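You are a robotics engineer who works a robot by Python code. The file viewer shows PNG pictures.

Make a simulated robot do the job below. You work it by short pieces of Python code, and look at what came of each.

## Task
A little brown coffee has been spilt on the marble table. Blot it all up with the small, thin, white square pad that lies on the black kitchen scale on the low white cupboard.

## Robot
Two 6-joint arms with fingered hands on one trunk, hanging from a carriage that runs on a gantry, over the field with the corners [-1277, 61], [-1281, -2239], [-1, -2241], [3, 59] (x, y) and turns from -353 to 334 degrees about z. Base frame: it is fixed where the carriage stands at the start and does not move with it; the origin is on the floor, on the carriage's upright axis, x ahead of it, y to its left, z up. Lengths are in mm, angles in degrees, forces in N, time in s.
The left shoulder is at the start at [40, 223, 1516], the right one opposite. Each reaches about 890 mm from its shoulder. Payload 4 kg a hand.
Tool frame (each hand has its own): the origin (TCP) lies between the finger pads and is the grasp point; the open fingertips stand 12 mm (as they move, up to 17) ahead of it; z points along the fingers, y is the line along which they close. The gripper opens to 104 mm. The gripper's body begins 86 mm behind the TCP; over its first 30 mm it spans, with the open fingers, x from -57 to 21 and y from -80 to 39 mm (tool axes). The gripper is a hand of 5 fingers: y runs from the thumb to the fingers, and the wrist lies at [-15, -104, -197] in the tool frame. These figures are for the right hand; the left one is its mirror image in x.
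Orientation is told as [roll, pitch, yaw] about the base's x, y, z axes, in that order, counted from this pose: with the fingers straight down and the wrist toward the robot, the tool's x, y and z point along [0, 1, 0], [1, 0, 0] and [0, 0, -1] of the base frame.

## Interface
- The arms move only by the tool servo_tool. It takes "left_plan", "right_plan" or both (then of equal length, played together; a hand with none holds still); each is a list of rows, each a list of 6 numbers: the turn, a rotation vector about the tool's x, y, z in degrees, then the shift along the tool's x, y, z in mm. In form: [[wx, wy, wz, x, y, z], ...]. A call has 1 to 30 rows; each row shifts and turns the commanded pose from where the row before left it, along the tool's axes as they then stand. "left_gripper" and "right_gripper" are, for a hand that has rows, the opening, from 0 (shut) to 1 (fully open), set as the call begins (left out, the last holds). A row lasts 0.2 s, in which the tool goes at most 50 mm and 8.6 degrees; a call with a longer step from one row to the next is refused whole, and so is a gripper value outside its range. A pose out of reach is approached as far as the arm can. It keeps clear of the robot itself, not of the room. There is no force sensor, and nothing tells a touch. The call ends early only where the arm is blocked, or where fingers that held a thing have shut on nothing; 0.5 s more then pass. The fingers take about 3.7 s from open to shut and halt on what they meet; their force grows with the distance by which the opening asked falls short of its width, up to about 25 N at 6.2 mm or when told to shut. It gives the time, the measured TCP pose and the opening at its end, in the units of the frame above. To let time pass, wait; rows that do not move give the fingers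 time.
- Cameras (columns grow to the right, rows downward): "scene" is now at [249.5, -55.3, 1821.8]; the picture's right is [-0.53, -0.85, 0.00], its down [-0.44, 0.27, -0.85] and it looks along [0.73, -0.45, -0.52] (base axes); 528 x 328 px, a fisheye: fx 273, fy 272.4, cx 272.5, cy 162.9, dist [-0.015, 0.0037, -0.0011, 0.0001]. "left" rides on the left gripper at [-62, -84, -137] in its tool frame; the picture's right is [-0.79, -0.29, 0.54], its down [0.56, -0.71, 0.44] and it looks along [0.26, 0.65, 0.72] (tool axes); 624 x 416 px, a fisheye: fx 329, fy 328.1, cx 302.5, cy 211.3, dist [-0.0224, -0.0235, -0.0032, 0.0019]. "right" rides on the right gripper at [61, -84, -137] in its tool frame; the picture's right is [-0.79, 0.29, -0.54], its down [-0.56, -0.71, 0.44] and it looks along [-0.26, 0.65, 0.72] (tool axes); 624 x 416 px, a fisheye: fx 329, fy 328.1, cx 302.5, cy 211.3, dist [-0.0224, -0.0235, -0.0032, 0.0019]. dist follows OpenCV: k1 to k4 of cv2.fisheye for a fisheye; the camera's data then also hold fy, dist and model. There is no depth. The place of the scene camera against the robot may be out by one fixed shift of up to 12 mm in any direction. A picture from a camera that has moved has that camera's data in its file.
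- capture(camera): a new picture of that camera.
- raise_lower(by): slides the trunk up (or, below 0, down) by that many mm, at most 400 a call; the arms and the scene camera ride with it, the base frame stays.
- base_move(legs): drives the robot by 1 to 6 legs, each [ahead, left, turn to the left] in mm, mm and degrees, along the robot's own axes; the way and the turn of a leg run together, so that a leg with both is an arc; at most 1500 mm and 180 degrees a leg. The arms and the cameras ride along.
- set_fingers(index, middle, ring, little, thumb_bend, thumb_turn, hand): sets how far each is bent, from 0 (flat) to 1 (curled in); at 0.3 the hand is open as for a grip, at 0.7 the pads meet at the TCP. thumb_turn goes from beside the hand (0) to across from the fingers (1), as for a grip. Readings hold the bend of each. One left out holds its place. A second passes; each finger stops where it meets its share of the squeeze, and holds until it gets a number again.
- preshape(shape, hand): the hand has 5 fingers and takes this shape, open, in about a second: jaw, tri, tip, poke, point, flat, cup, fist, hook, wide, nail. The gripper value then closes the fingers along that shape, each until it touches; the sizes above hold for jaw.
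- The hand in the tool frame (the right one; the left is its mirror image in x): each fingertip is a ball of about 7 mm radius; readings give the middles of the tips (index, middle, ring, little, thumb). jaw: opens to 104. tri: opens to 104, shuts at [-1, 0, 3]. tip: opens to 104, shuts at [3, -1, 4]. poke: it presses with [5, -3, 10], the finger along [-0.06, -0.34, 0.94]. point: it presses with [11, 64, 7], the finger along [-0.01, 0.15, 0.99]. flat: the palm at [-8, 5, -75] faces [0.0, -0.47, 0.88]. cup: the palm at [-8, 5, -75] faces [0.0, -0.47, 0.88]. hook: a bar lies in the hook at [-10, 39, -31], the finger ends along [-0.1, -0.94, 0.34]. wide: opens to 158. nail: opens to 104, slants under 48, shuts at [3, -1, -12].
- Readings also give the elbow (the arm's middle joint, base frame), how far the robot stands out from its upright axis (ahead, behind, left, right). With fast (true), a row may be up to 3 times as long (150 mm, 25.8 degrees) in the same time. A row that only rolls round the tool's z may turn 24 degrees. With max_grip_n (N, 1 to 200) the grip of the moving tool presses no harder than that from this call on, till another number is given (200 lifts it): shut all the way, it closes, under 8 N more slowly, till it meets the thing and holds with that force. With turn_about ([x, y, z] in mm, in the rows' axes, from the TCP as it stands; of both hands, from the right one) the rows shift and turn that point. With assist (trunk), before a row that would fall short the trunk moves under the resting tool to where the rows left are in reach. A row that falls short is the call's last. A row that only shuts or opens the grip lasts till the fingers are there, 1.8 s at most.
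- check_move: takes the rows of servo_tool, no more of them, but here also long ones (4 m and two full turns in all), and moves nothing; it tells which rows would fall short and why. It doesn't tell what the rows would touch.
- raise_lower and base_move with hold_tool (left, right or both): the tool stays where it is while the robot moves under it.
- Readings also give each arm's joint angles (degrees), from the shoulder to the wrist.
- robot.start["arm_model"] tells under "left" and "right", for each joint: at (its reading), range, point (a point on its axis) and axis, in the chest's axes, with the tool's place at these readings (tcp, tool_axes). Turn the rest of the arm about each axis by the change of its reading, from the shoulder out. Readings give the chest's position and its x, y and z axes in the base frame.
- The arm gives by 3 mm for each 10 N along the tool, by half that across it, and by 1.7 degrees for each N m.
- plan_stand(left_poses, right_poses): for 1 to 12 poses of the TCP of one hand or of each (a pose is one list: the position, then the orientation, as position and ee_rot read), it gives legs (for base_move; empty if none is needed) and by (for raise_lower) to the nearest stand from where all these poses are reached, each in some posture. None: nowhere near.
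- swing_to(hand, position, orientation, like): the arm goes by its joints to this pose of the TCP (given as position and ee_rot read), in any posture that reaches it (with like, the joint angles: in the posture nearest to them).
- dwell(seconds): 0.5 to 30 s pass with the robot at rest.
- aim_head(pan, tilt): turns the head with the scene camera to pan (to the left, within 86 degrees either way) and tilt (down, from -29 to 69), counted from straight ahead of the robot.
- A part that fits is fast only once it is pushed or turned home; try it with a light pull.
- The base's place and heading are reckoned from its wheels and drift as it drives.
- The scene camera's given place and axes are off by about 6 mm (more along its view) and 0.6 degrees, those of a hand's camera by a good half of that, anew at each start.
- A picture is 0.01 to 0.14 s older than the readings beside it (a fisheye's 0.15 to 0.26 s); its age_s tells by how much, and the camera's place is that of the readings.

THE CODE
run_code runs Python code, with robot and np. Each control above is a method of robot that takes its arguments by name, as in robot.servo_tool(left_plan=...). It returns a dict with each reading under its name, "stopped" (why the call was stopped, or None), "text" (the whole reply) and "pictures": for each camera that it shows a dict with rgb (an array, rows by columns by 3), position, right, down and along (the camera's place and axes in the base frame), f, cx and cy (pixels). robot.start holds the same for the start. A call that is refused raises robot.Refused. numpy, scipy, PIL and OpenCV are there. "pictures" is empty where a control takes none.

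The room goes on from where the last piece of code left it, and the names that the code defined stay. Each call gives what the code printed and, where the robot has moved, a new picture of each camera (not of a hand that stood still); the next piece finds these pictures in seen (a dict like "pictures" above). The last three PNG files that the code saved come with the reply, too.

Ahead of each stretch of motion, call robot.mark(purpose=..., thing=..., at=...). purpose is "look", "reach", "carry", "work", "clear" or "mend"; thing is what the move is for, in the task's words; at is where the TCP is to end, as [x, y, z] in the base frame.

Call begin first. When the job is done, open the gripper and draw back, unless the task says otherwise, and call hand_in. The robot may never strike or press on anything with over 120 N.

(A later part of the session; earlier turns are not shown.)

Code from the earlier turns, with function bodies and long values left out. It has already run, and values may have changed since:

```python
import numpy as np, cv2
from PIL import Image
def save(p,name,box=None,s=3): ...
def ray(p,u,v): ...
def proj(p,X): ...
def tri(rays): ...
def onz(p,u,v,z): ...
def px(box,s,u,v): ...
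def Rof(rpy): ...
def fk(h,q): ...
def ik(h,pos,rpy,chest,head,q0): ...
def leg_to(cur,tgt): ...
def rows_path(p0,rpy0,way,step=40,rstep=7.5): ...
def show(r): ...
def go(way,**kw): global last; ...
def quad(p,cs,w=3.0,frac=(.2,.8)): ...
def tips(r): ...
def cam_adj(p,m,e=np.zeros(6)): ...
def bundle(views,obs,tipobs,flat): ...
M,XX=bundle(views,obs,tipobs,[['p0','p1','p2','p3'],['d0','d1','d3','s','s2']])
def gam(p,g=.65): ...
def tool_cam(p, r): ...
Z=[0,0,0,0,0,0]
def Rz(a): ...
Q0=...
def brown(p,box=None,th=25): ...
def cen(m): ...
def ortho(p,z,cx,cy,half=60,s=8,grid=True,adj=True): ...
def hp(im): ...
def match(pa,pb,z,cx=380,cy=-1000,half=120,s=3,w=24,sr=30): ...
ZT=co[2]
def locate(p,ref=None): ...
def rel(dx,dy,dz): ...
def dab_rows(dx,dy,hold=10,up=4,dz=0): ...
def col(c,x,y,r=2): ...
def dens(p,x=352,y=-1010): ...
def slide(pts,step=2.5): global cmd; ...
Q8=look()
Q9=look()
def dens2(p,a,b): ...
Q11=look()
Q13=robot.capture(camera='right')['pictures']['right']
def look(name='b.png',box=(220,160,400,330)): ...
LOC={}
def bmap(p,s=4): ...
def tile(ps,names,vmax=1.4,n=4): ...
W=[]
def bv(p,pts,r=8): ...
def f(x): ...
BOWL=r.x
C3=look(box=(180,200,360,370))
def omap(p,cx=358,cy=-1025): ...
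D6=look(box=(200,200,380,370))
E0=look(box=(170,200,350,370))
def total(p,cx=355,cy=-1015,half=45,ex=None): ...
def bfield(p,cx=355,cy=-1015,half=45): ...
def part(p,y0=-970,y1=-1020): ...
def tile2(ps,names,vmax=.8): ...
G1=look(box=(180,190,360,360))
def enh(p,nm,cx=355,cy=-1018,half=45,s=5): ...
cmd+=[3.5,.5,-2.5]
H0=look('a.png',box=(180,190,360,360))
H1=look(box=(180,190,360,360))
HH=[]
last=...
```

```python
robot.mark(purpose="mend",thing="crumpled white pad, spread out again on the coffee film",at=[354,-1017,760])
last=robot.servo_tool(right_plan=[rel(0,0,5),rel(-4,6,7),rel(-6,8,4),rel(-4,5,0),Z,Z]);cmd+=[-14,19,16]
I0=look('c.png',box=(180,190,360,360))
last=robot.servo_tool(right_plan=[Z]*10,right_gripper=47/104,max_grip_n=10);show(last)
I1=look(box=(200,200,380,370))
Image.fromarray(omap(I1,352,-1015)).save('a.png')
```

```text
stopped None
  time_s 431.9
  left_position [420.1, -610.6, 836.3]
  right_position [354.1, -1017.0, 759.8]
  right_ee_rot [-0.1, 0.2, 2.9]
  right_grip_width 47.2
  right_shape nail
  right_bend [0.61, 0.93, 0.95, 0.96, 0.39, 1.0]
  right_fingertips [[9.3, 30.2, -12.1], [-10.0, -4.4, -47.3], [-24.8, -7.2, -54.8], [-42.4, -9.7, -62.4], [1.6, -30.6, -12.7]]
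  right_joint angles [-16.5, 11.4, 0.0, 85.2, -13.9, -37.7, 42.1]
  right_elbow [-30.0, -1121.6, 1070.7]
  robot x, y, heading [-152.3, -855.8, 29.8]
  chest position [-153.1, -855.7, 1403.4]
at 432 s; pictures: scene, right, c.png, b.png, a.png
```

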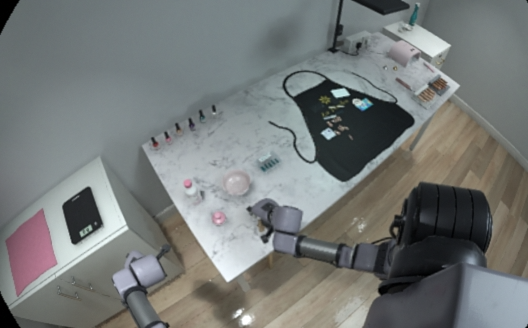

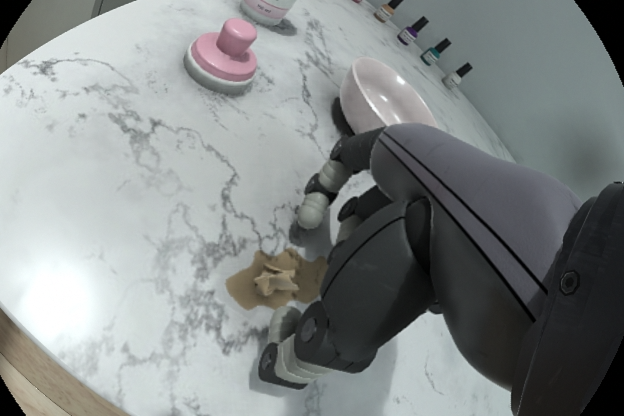

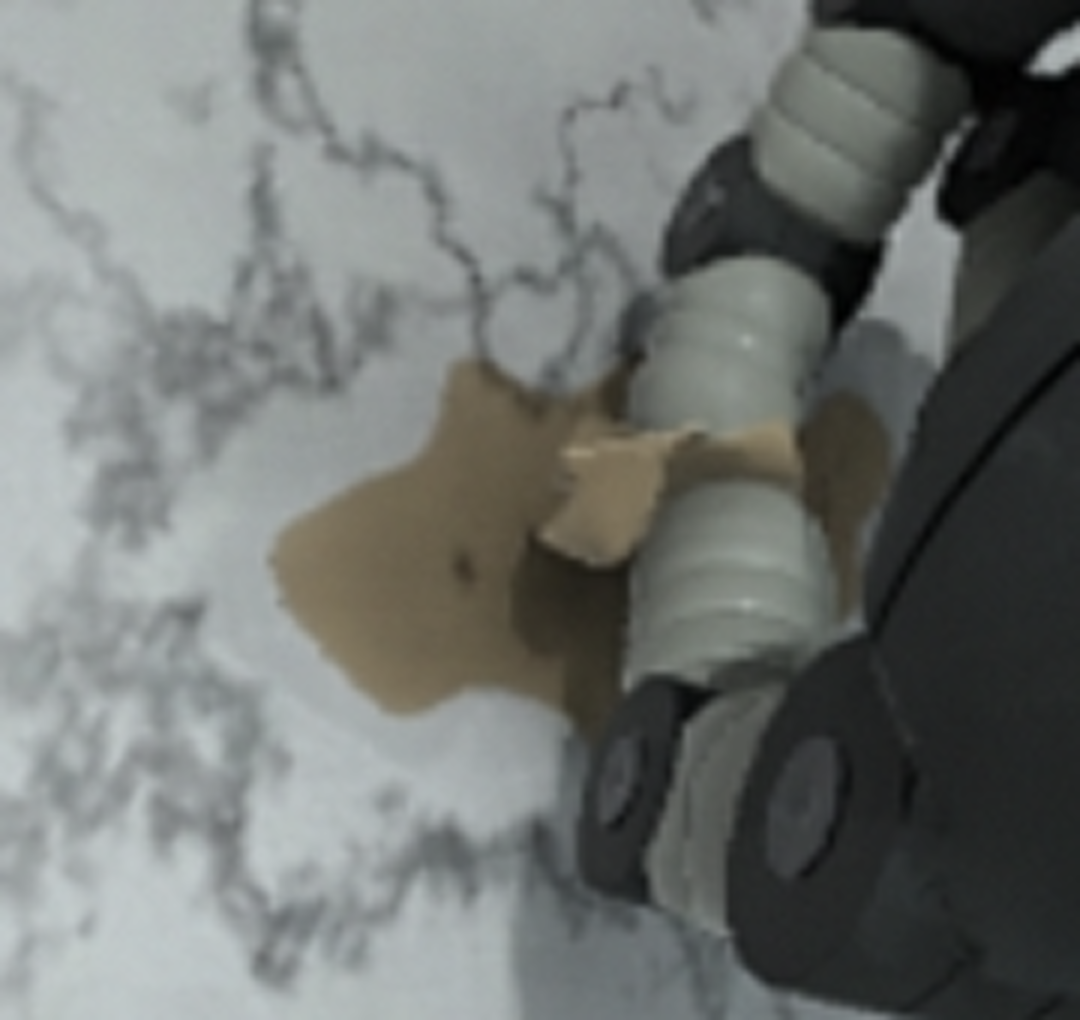

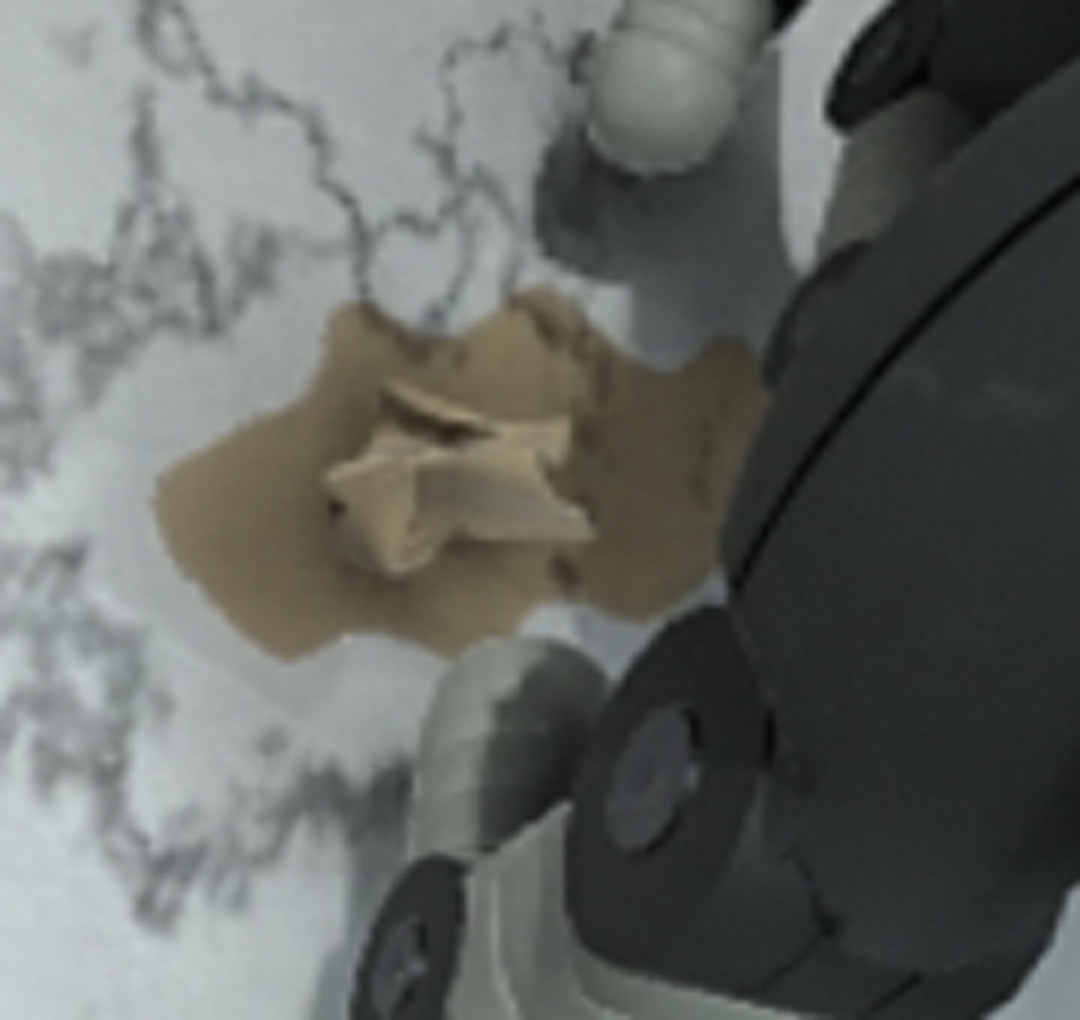

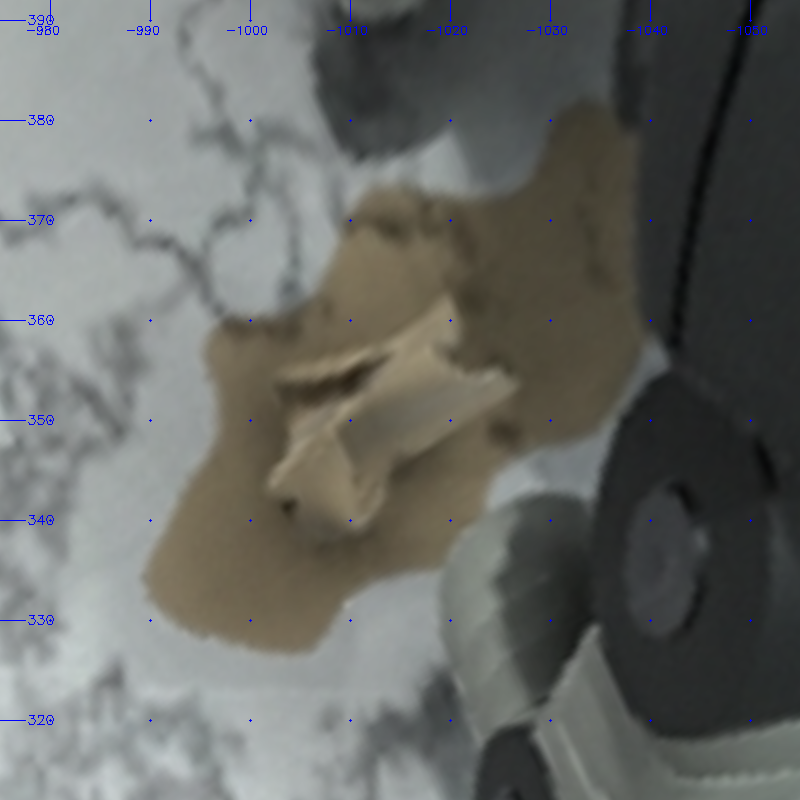

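```python
robot.mark(purpose="work",thing="gather the coffee film toward the white pad",at=[364,-1024,759])
last=robot.servo_tool(right_plan=[rel(4,-2,12),rel(8,-5,12)])
last=robot.preshape(shape='tri',hand='right')
rows=rows_path(last['right_position'],last['right_ee_rot'],[([393,-1041,775],[0,0,-31])],rstep=2.4)+[Z]*3
last=robot.servo_tool(right_plan=rows,right_gripper=3.5/104);show(last)
Rt=Rof([0,0,-31]);cmd=np.array([393,-1041,775.])
J0=look('c.png',box=(170,220,350,390))
rows=[rel(0,0,-8),rel(0,0,-5),rel(0,0,-3.5)]+[rel(-2.9,1.7,0)]*10+[Z,rel(0,0,5),rel(8,-5,8),rel(14,-8,4),rel(7,-4,0),Z,Z]
last=robot.servo_tool(right_plan=rows);cmd[2]+=.5;show(last)
J1=look(box=(170,220,350,390))
Image.fromarray(np.hstack([omap(J0,358,-1018),omap(J1,358,-1018)])).save('a.png')
print(part(J0),part(J1))
```

```text
stopped None
  time_s 437.8
  left_position [420.1, -610.5, 836.4]
  right_position [391.2, -1039.1, 774.7]
  right_ee_rot [0.4, 0.0, -30.8]
  right_grip_width 2.0
  right_shape tri
  right_bend [0.68, 0.69, 0.95, 0.96, 0.69, 1.0]
  right_fingertips [[5.6, 8.4, 3.8], [-9.9, 8.6, 3.6], [-24.8, -7.2, -54.8], [-41.4, -9.2, -61.5], [-0.1, -9.0, 3.4]]
  right_joint angles [-8.3, 10.1, 0.0, 79.2, -27.5, -56.0, 76.4]
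  right_elbow [6.3, -1090.5, 1063.3]
  robot x, y, heading [-152.3, -855.8, 29.8]
  chest position [-153.0, -855.7, 1403.4]
stopped None
  time_s 441.9
  left_position [420.1, -610.5, 836.4]
  right_position [392.0, -1038.7, 775.4]
  right_ee_rot [0.0, 0.0, -31.1]
  right_grip_width 3.7
  right_shape tri
  right_bend [0.69, 0.68, 0.95, 0.96, 0.68, 1.0]
  right_fingertips [[5.9, 8.8, 4.6], [-9.9, 8.6, 3.6], [-24.8, -7.2, -54.8], [-41.5, -10.3, -62.2], [-0.1, -10.2, 3.0]]
  right_joint angles [-7.9, 9.9, 0.0, 79.0, -27.9, -56.6, 76.5]
  right_elbow [11.6, -1088.1, 1061.2]
  robot x, y, heading [-152.3, -855.8, 29.8]
  chest position [-153.1, -855.7, 1403.4]
(927, 286.9) (929, 289.4)
at 442 s; pictures: scene, right, c.png, b.png, a.png
```

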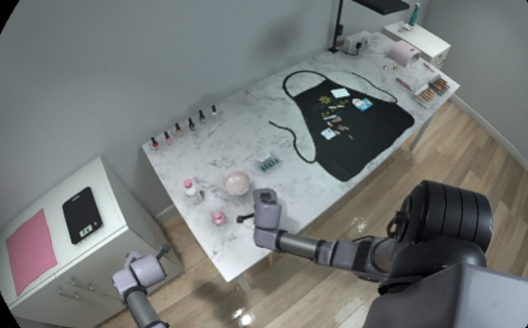

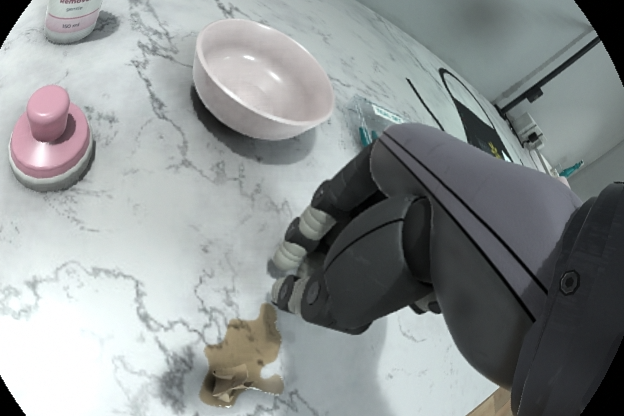

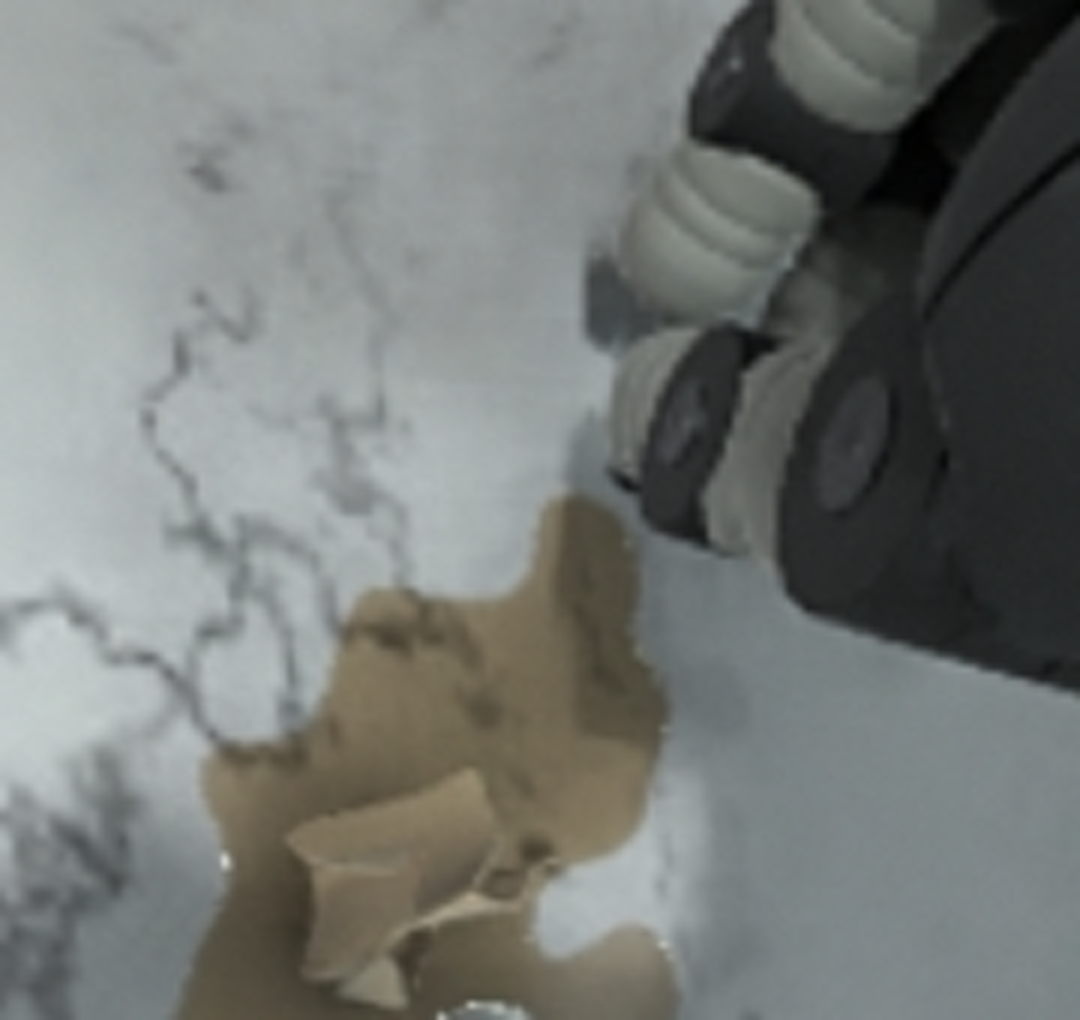

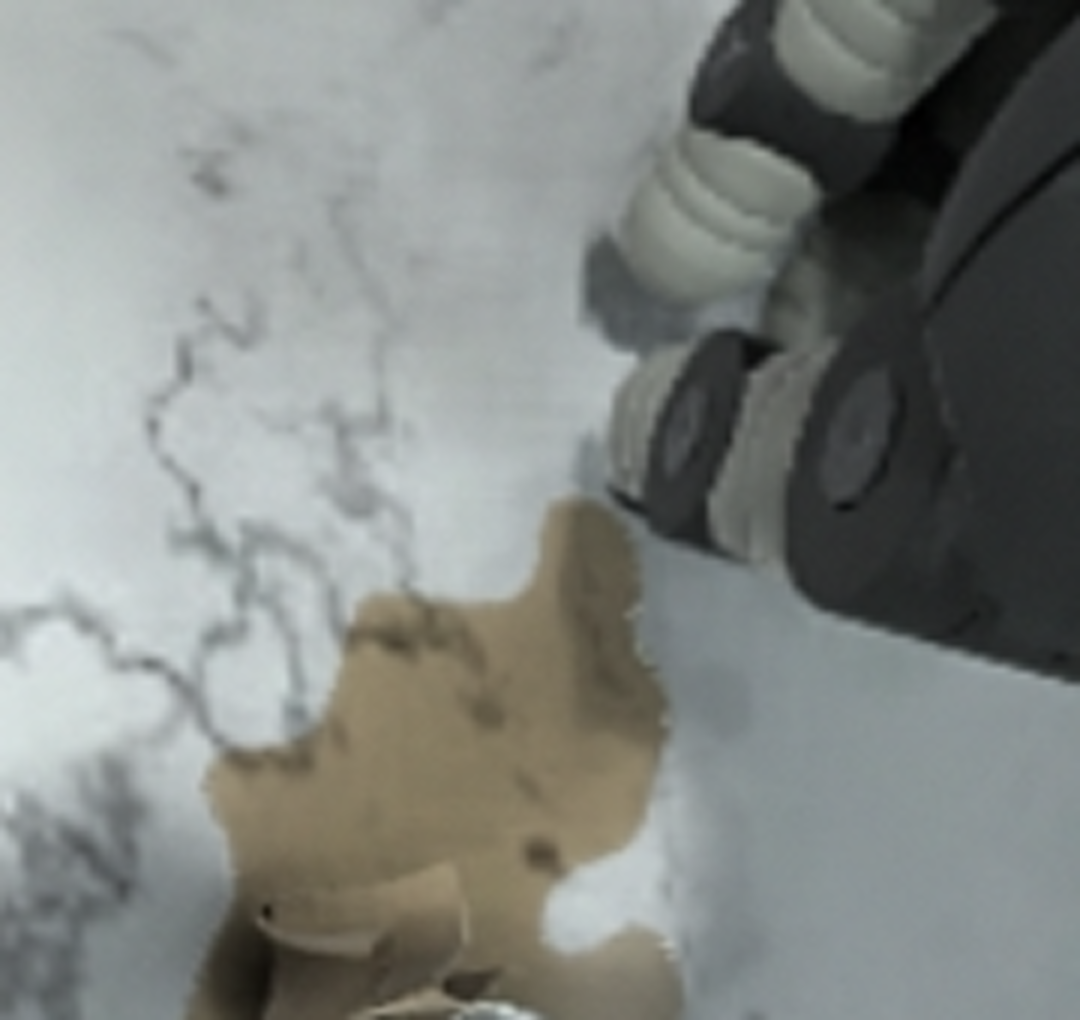

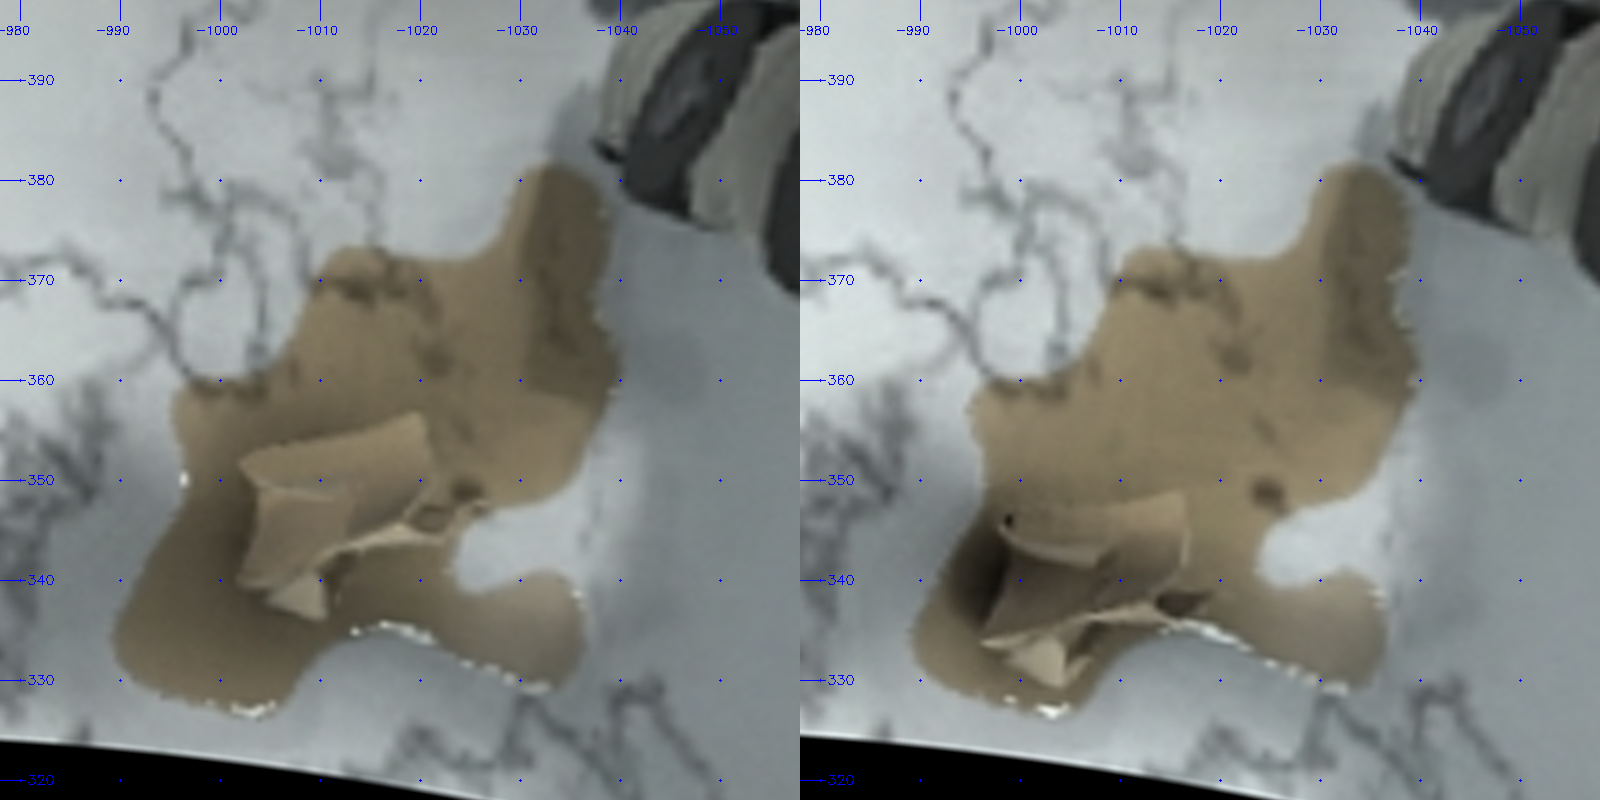

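```python
robot.mark(purpose="reach",thing="wet white pad",at=[341,-1006,761])
rows=rows_path(last['right_position'],last['right_ee_rot'],[([370,-1025,785],[0,0,-10],8),([341,-1006,785],[0,0,15],8)],rstep=5)+[Z]*2
last=robot.servo_tool(right_plan=rows,right_gripper=32/104);show(last)
Rt=Rof([0,0,15]);cmd=np.array([341,-1006,785.])
K0=look(box=(190,200,370,370))
Image.fromarray(np.hstack([omap(J1,350,-1012),omap(K0,350,-1012)])).save('a.png')
print(tips(last)[[0,1,4]],cam_adj(K0,M)['position'],LOC[id(K0)]['position'],LOC[id(J1)]['position'])
```

```text
stopped None
  time_s 444.5
  left_position [420.2, -610.5, 836.4]
  right_position [340.5, -1007.1, 784.7]
  right_ee_rot [-0.1, -0.4, 15.1]
  right_grip_width 31.0
  right_shape tri
  right_bend [0.58, 0.58, 0.95, 0.96, 0.58, 1.0]
  right_fingertips [[7.7, 23.1, 3.7], [-9.9, 22.6, 4.4], [-24.8, -7.2, -54.8], [-41.5, -10.3, -62.2], [-0.9, -23.5, 2.9]]
  right_joint angles [-20.4, 13.3, 0.0, 94.4, -2.8, -38.7, 25.1]
  right_elbow [-39.9, -1142.0, 1076.5]
  robot x, y, heading [-152.3, -855.8, 29.8]
  chest position [-153.0, -855.7, 1403.4]
[[  360.8  -993.6   781.1]
 [  364.9 -1010.8   780.5]
 [  318.1 -1014.1   781.6]] [ 244.2 -971.8  920.2] [ 246.5 -971.6  921.6] [ 350.2 -948.2  911.9]
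at 444 s; pictures: scene, right, b.png, a.png
```

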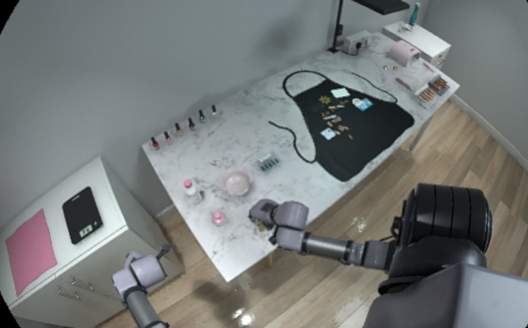

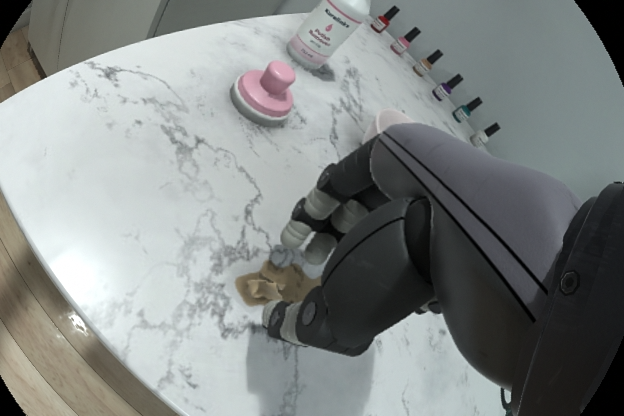

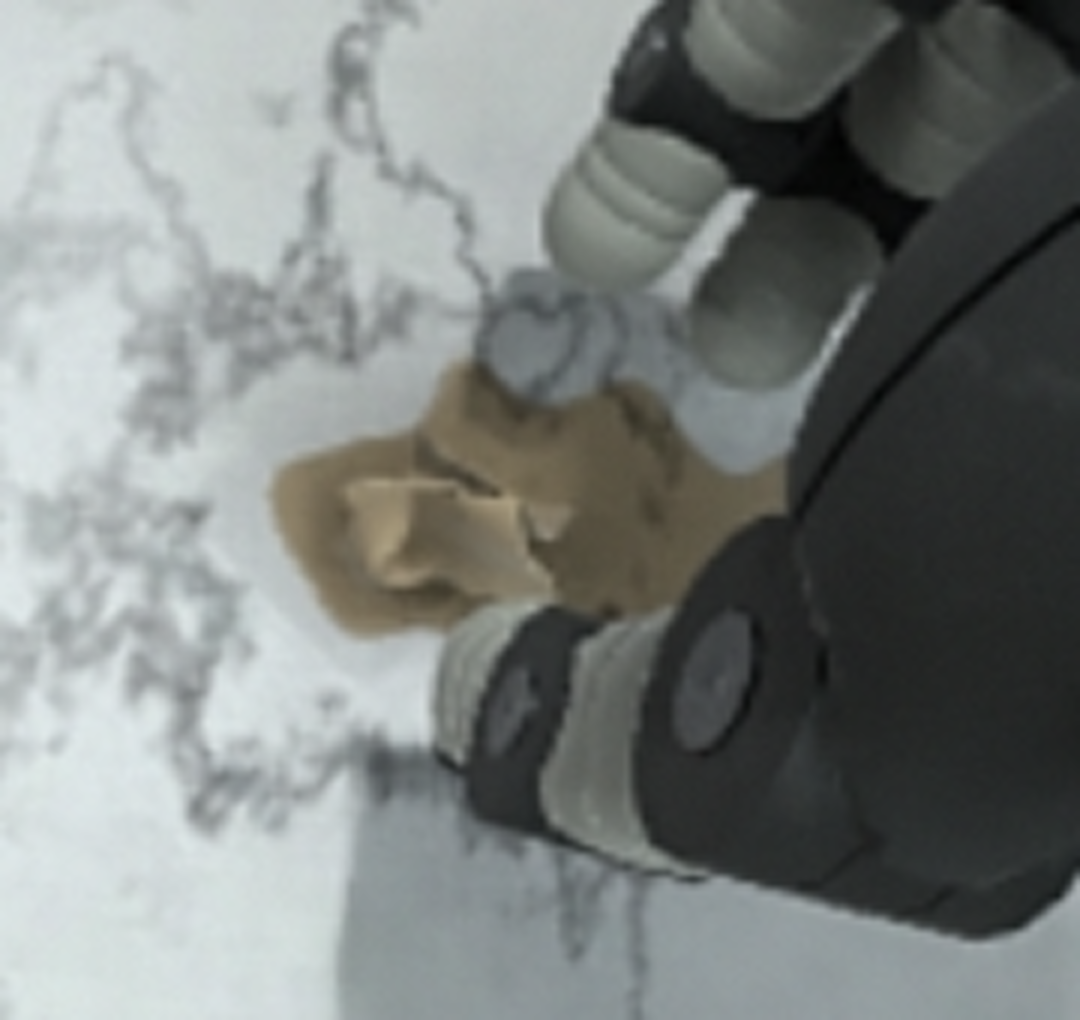

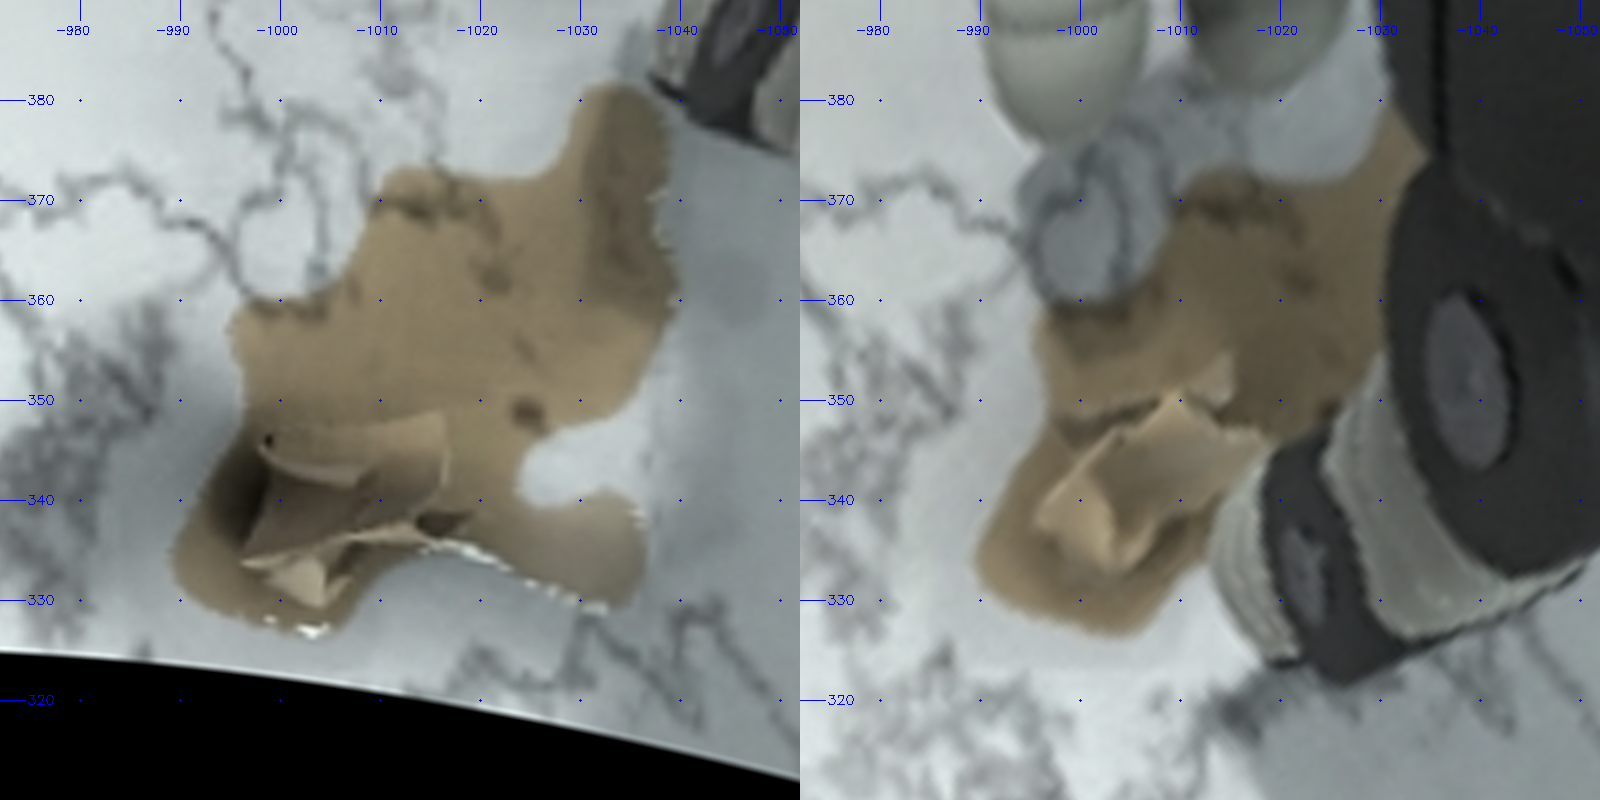

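```python
p=robot.capture(camera='right')['pictures']['right']
s=robot.capture(camera='scene')['pictures']['scene']
from PIL import Image
Image.fromarray(p['rgb']).resize((1248,832),Image.LANCZOS).save('r.png')
Image.fromarray(s['rgb']).resize((1584,984),Image.LANCZOS).save('s.png')
print(part(p), total(p))
```

```text
(878, 267.1) [(1177, 351)]
at 444 s; pictures: r.png, s.png
```

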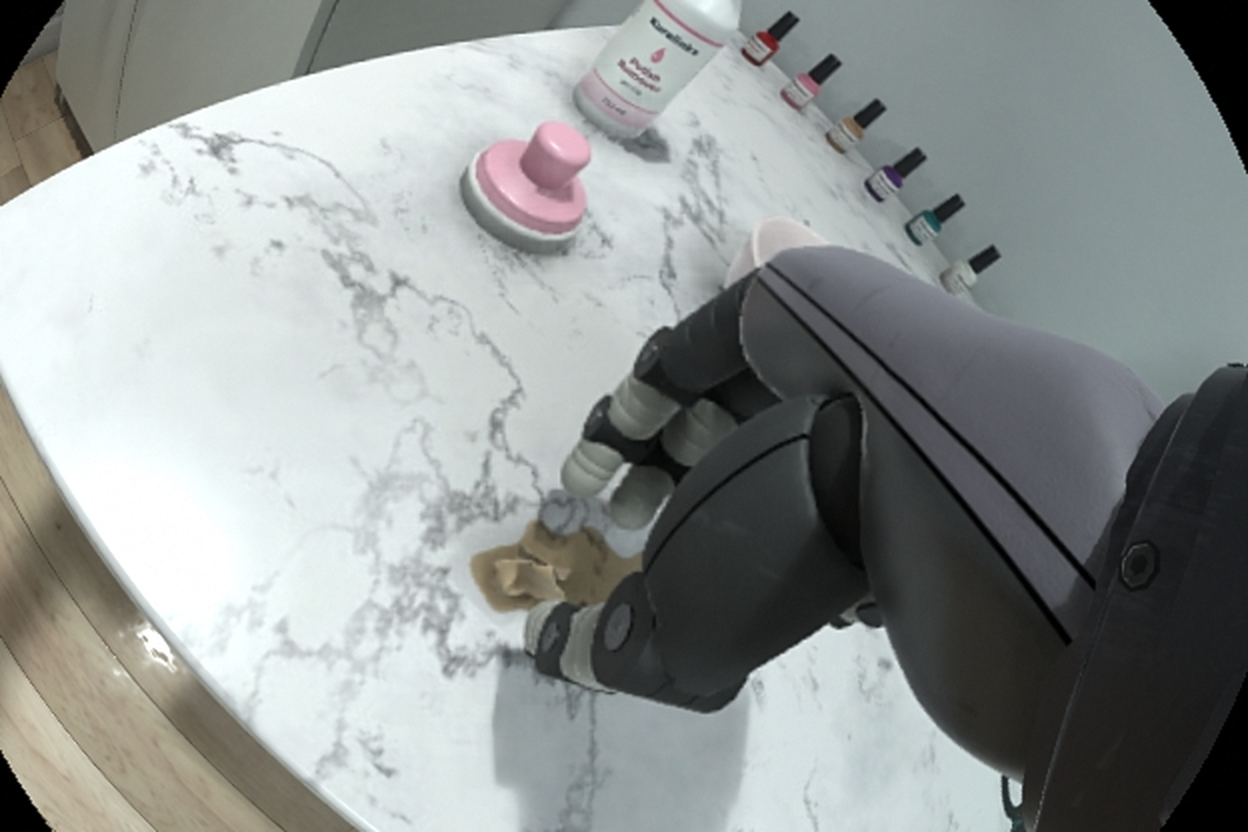

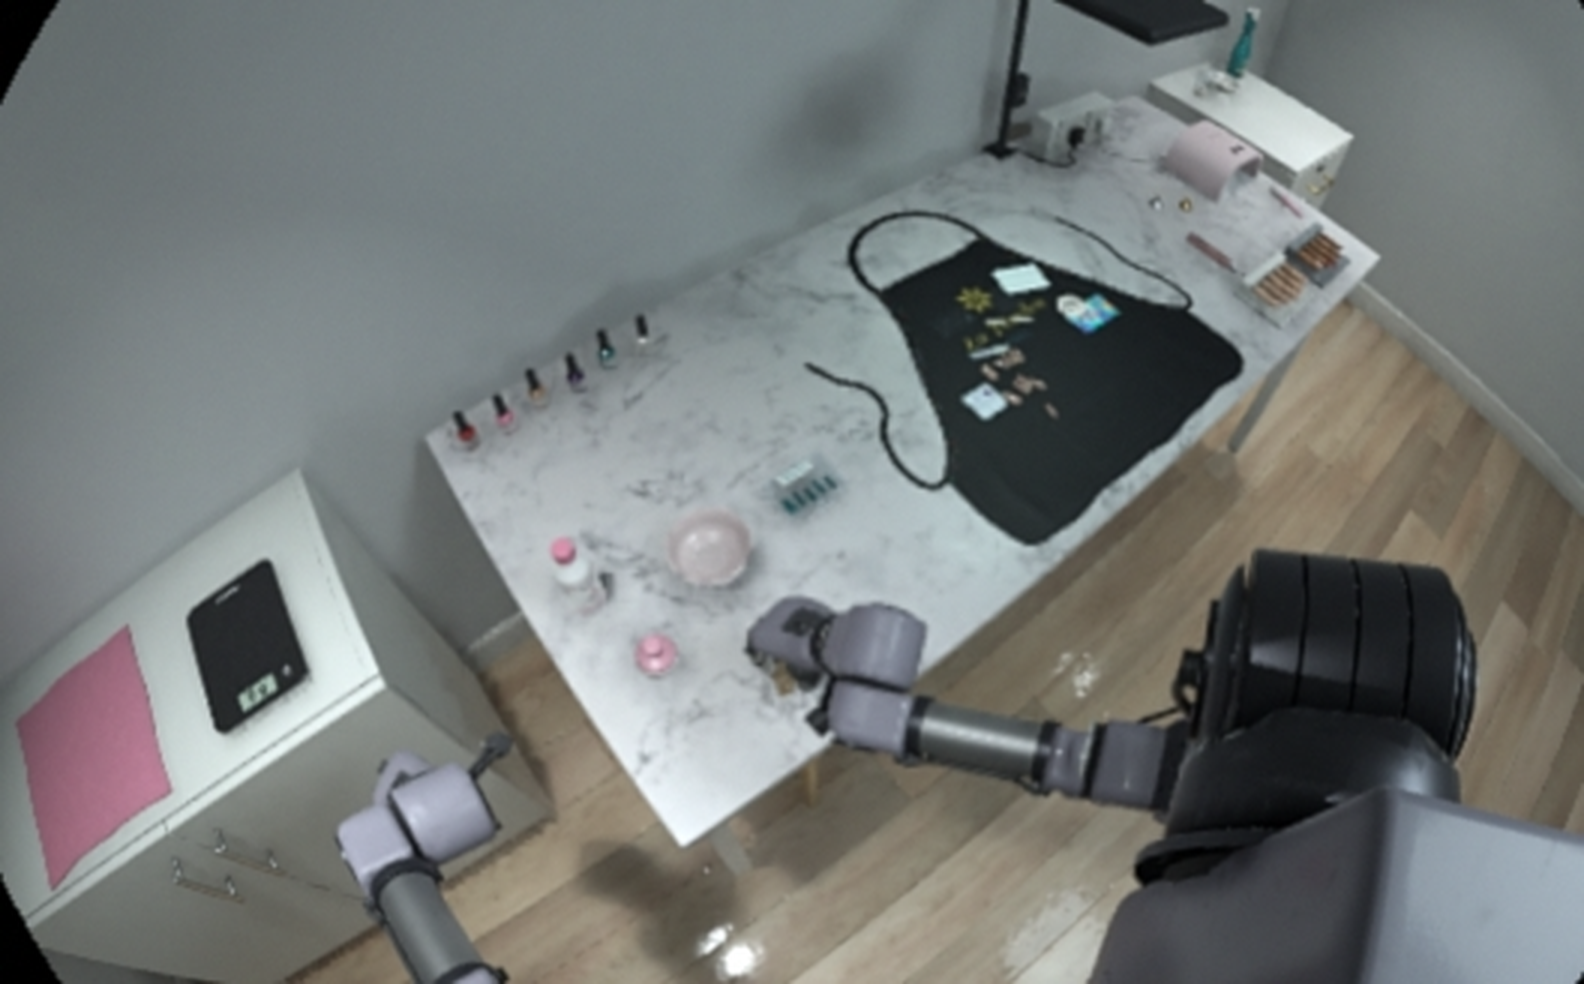

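```python
robot.mark(purpose='reach',thing='small white square pad',at=[341,-1006,761])
last=robot.servo_tool(right_plan=[rel(0,0,-10),rel(0,0,-8),rel(0,0,-4),rel(0,0,-2)])
cmd=np.array([341,-1006,761.])
show(last);print(tips(last).round(1))
last=robot.servo_tool(right_plan=[[0]*6]*3,right_gripper=0,max_grip_n=5)
show(last);print(tips(last).round(1))
p=look()
```

```text
stopped None
  time_s 445.4
  left_position [420.3, -610.7, 836.4]
  right_position [340.2, -1007.0, 761.1]
  right_ee_rot [-0.1, -0.4, 15.0]
  right_grip_width 31.1
  right_shape tri
  right_bend [0.58, 0.58, 0.95, 0.96, 0.58, 1.0]
  right_fingertips [[7.7, 23.1, 3.7], [-9.9, 22.6, 4.4], [-24.8, -7.2, -54.8], [-41.5, -10.3, -62.2], [-0.9, -23.5, 2.9]]
  right_joint angles [-18.9, 12.3, 0.0, 89.0, -3.6, -34.7, 24.9]
  right_elbow [-39.0, -1129.1, 1073.8]
  robot x, y, heading [-152.3, -855.8, 29.8]
  chest position [-152.9, -855.7, 1403.5]
[[  360.5  -993.6   757.5]
 [  364.6 -1010.7   756.9]
 [  339.3 -1032.8   815.9]
 [  340.5 -1049.8   823.3]
 [  317.8 -1014.    758. ]]
stopped None
  time_s 448.5
  left_position [419.9, -610.6, 836.3]
  right_position [340.1, -1006.8, 763.9]
  right_ee_rot [0.1, -0.1, 15.2]
  right_grip_width 0.1
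  right_shape tri
  right_bend [0.7, 0.72, 1.0, 1.0, 0.7, 1.0]
  right_fingertips [[6.1, 2.5, 3.2], [-9.8, -0.2, 3.7], [-26.0, -6.9, -62.5], [-42.3, -8.5, -68.7], [-0.6, -8.9, 5.0]]
  right_joint angles [-18.9, 12.5, 0.0, 89.5, -2.5, -35.4, 24.1]
  right_elbow [-38.1, -1136.7, 1074.7]
  robot x, y, heading [-152.3, -855.8, 29.8]
  chest position [-153.2, -855.7, 1403.4]
[[  340.9 -1000.3   760.7]
 [  342.5 -1016.3   760.2]
 [  340.2 -1033.8   826.3]
 [  342.9 -1050.    832.5]
 [  331.7 -1009.7   758.9]]
at 449 s; pictures: scene, right, b.png
```

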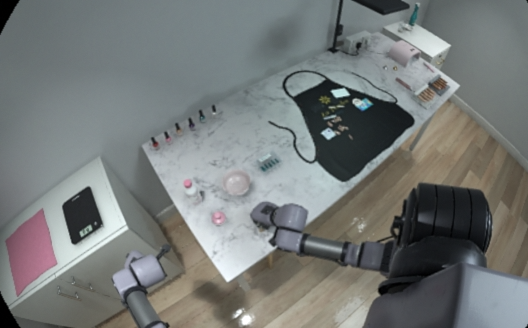

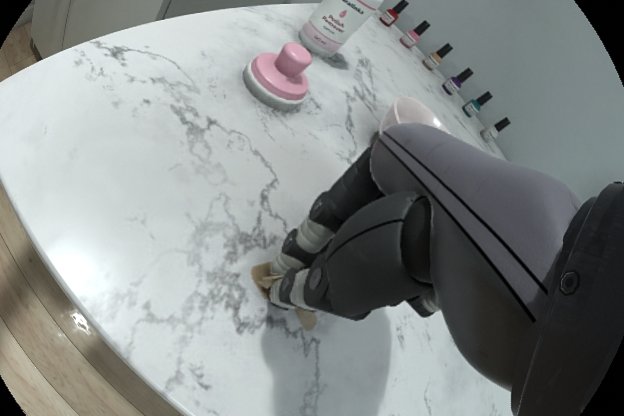

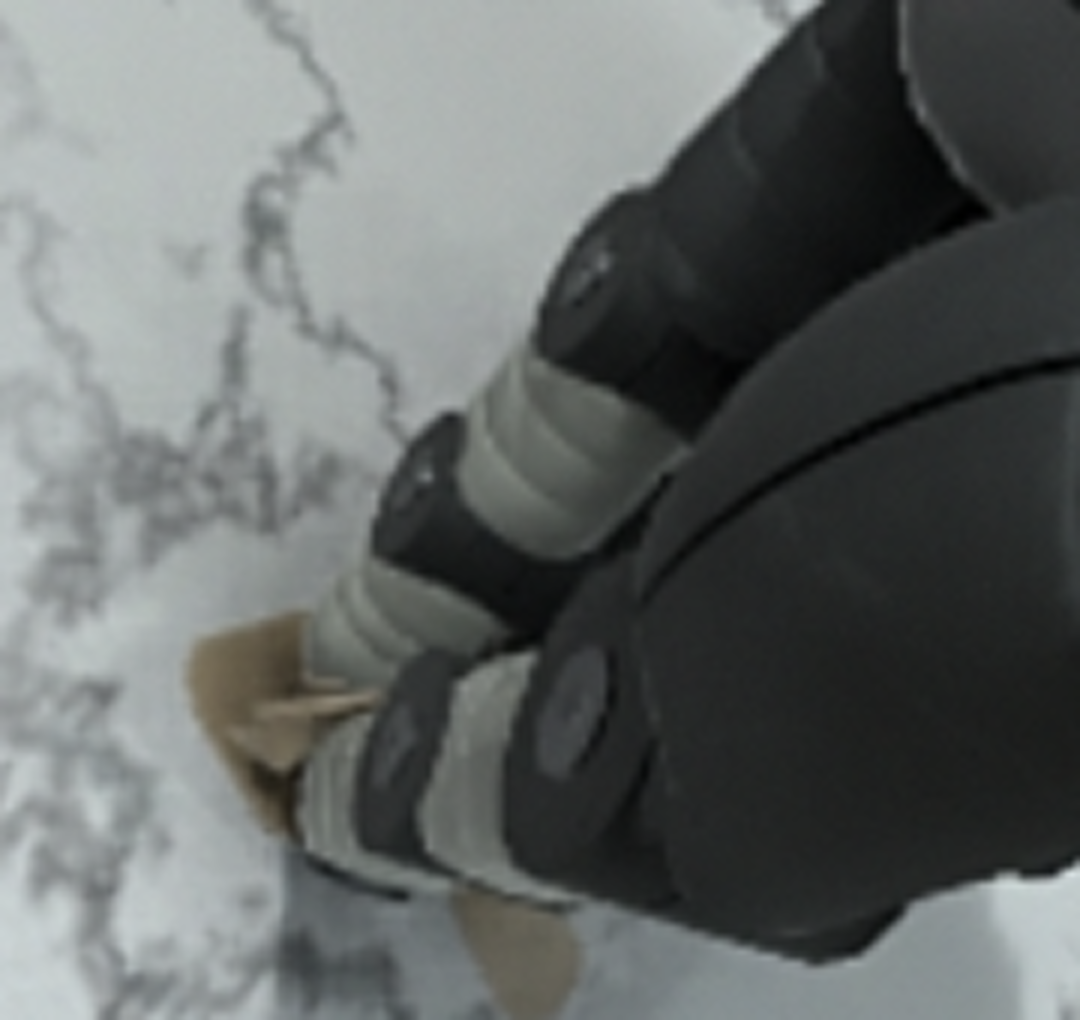

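```python
print(BOWL)
robot.mark(purpose='carry',thing='soaked pad, to the empty bowl to squeeze it out',at=[529,-1031,825])
rows=[rel(0,0,8),rel(0,0,12),rel(5,0,20),rel(15,-2,16),rel(30,-4,8),rel(40,-6,0)]
last=robot.servo_tool(right_plan=rows)
cmd=cmd+np.array([90,-12,64.])
show(last);print(cmd)
p=look(box=(160,160,400,400));print(total(p),part(p))
```

```text
[  529.1 -1031.    794.6    54.3]
stopped None
  time_s 450.4
  left_position [419.7, -610.7, 836.2]
  right_position [429.9, -1020.3, 823.0]
  right_ee_rot [0.0, -0.1, 15.2]
  right_grip_width 0.1
  right_shape tri
  right_bend [0.7, 0.72, 1.0, 1.0, 0.7, 1.0]
  right_fingertips [[6.1, 2.5, 3.2], [-9.8, -0.2, 3.7], [-26.8, -4.9, -64.1], [-44.1, -8.2, -69.4], [-0.6, -8.9, 5.0]]
  right_joint angles [-10.0, 21.8, 0.0, 91.0, 9.1, -45.5, 21.1]
  right_elbow [34.5, -1152.2, 1079.2]
  robot x, y, heading [-152.3, -855.8, 29.8]
  chest position [-153.3, -855.7, 1403.4]
[  431. -1018.   825.]
[(1605, 492)] (942, 304.1)
at 450 s; pictures: scene, right, b.png
```

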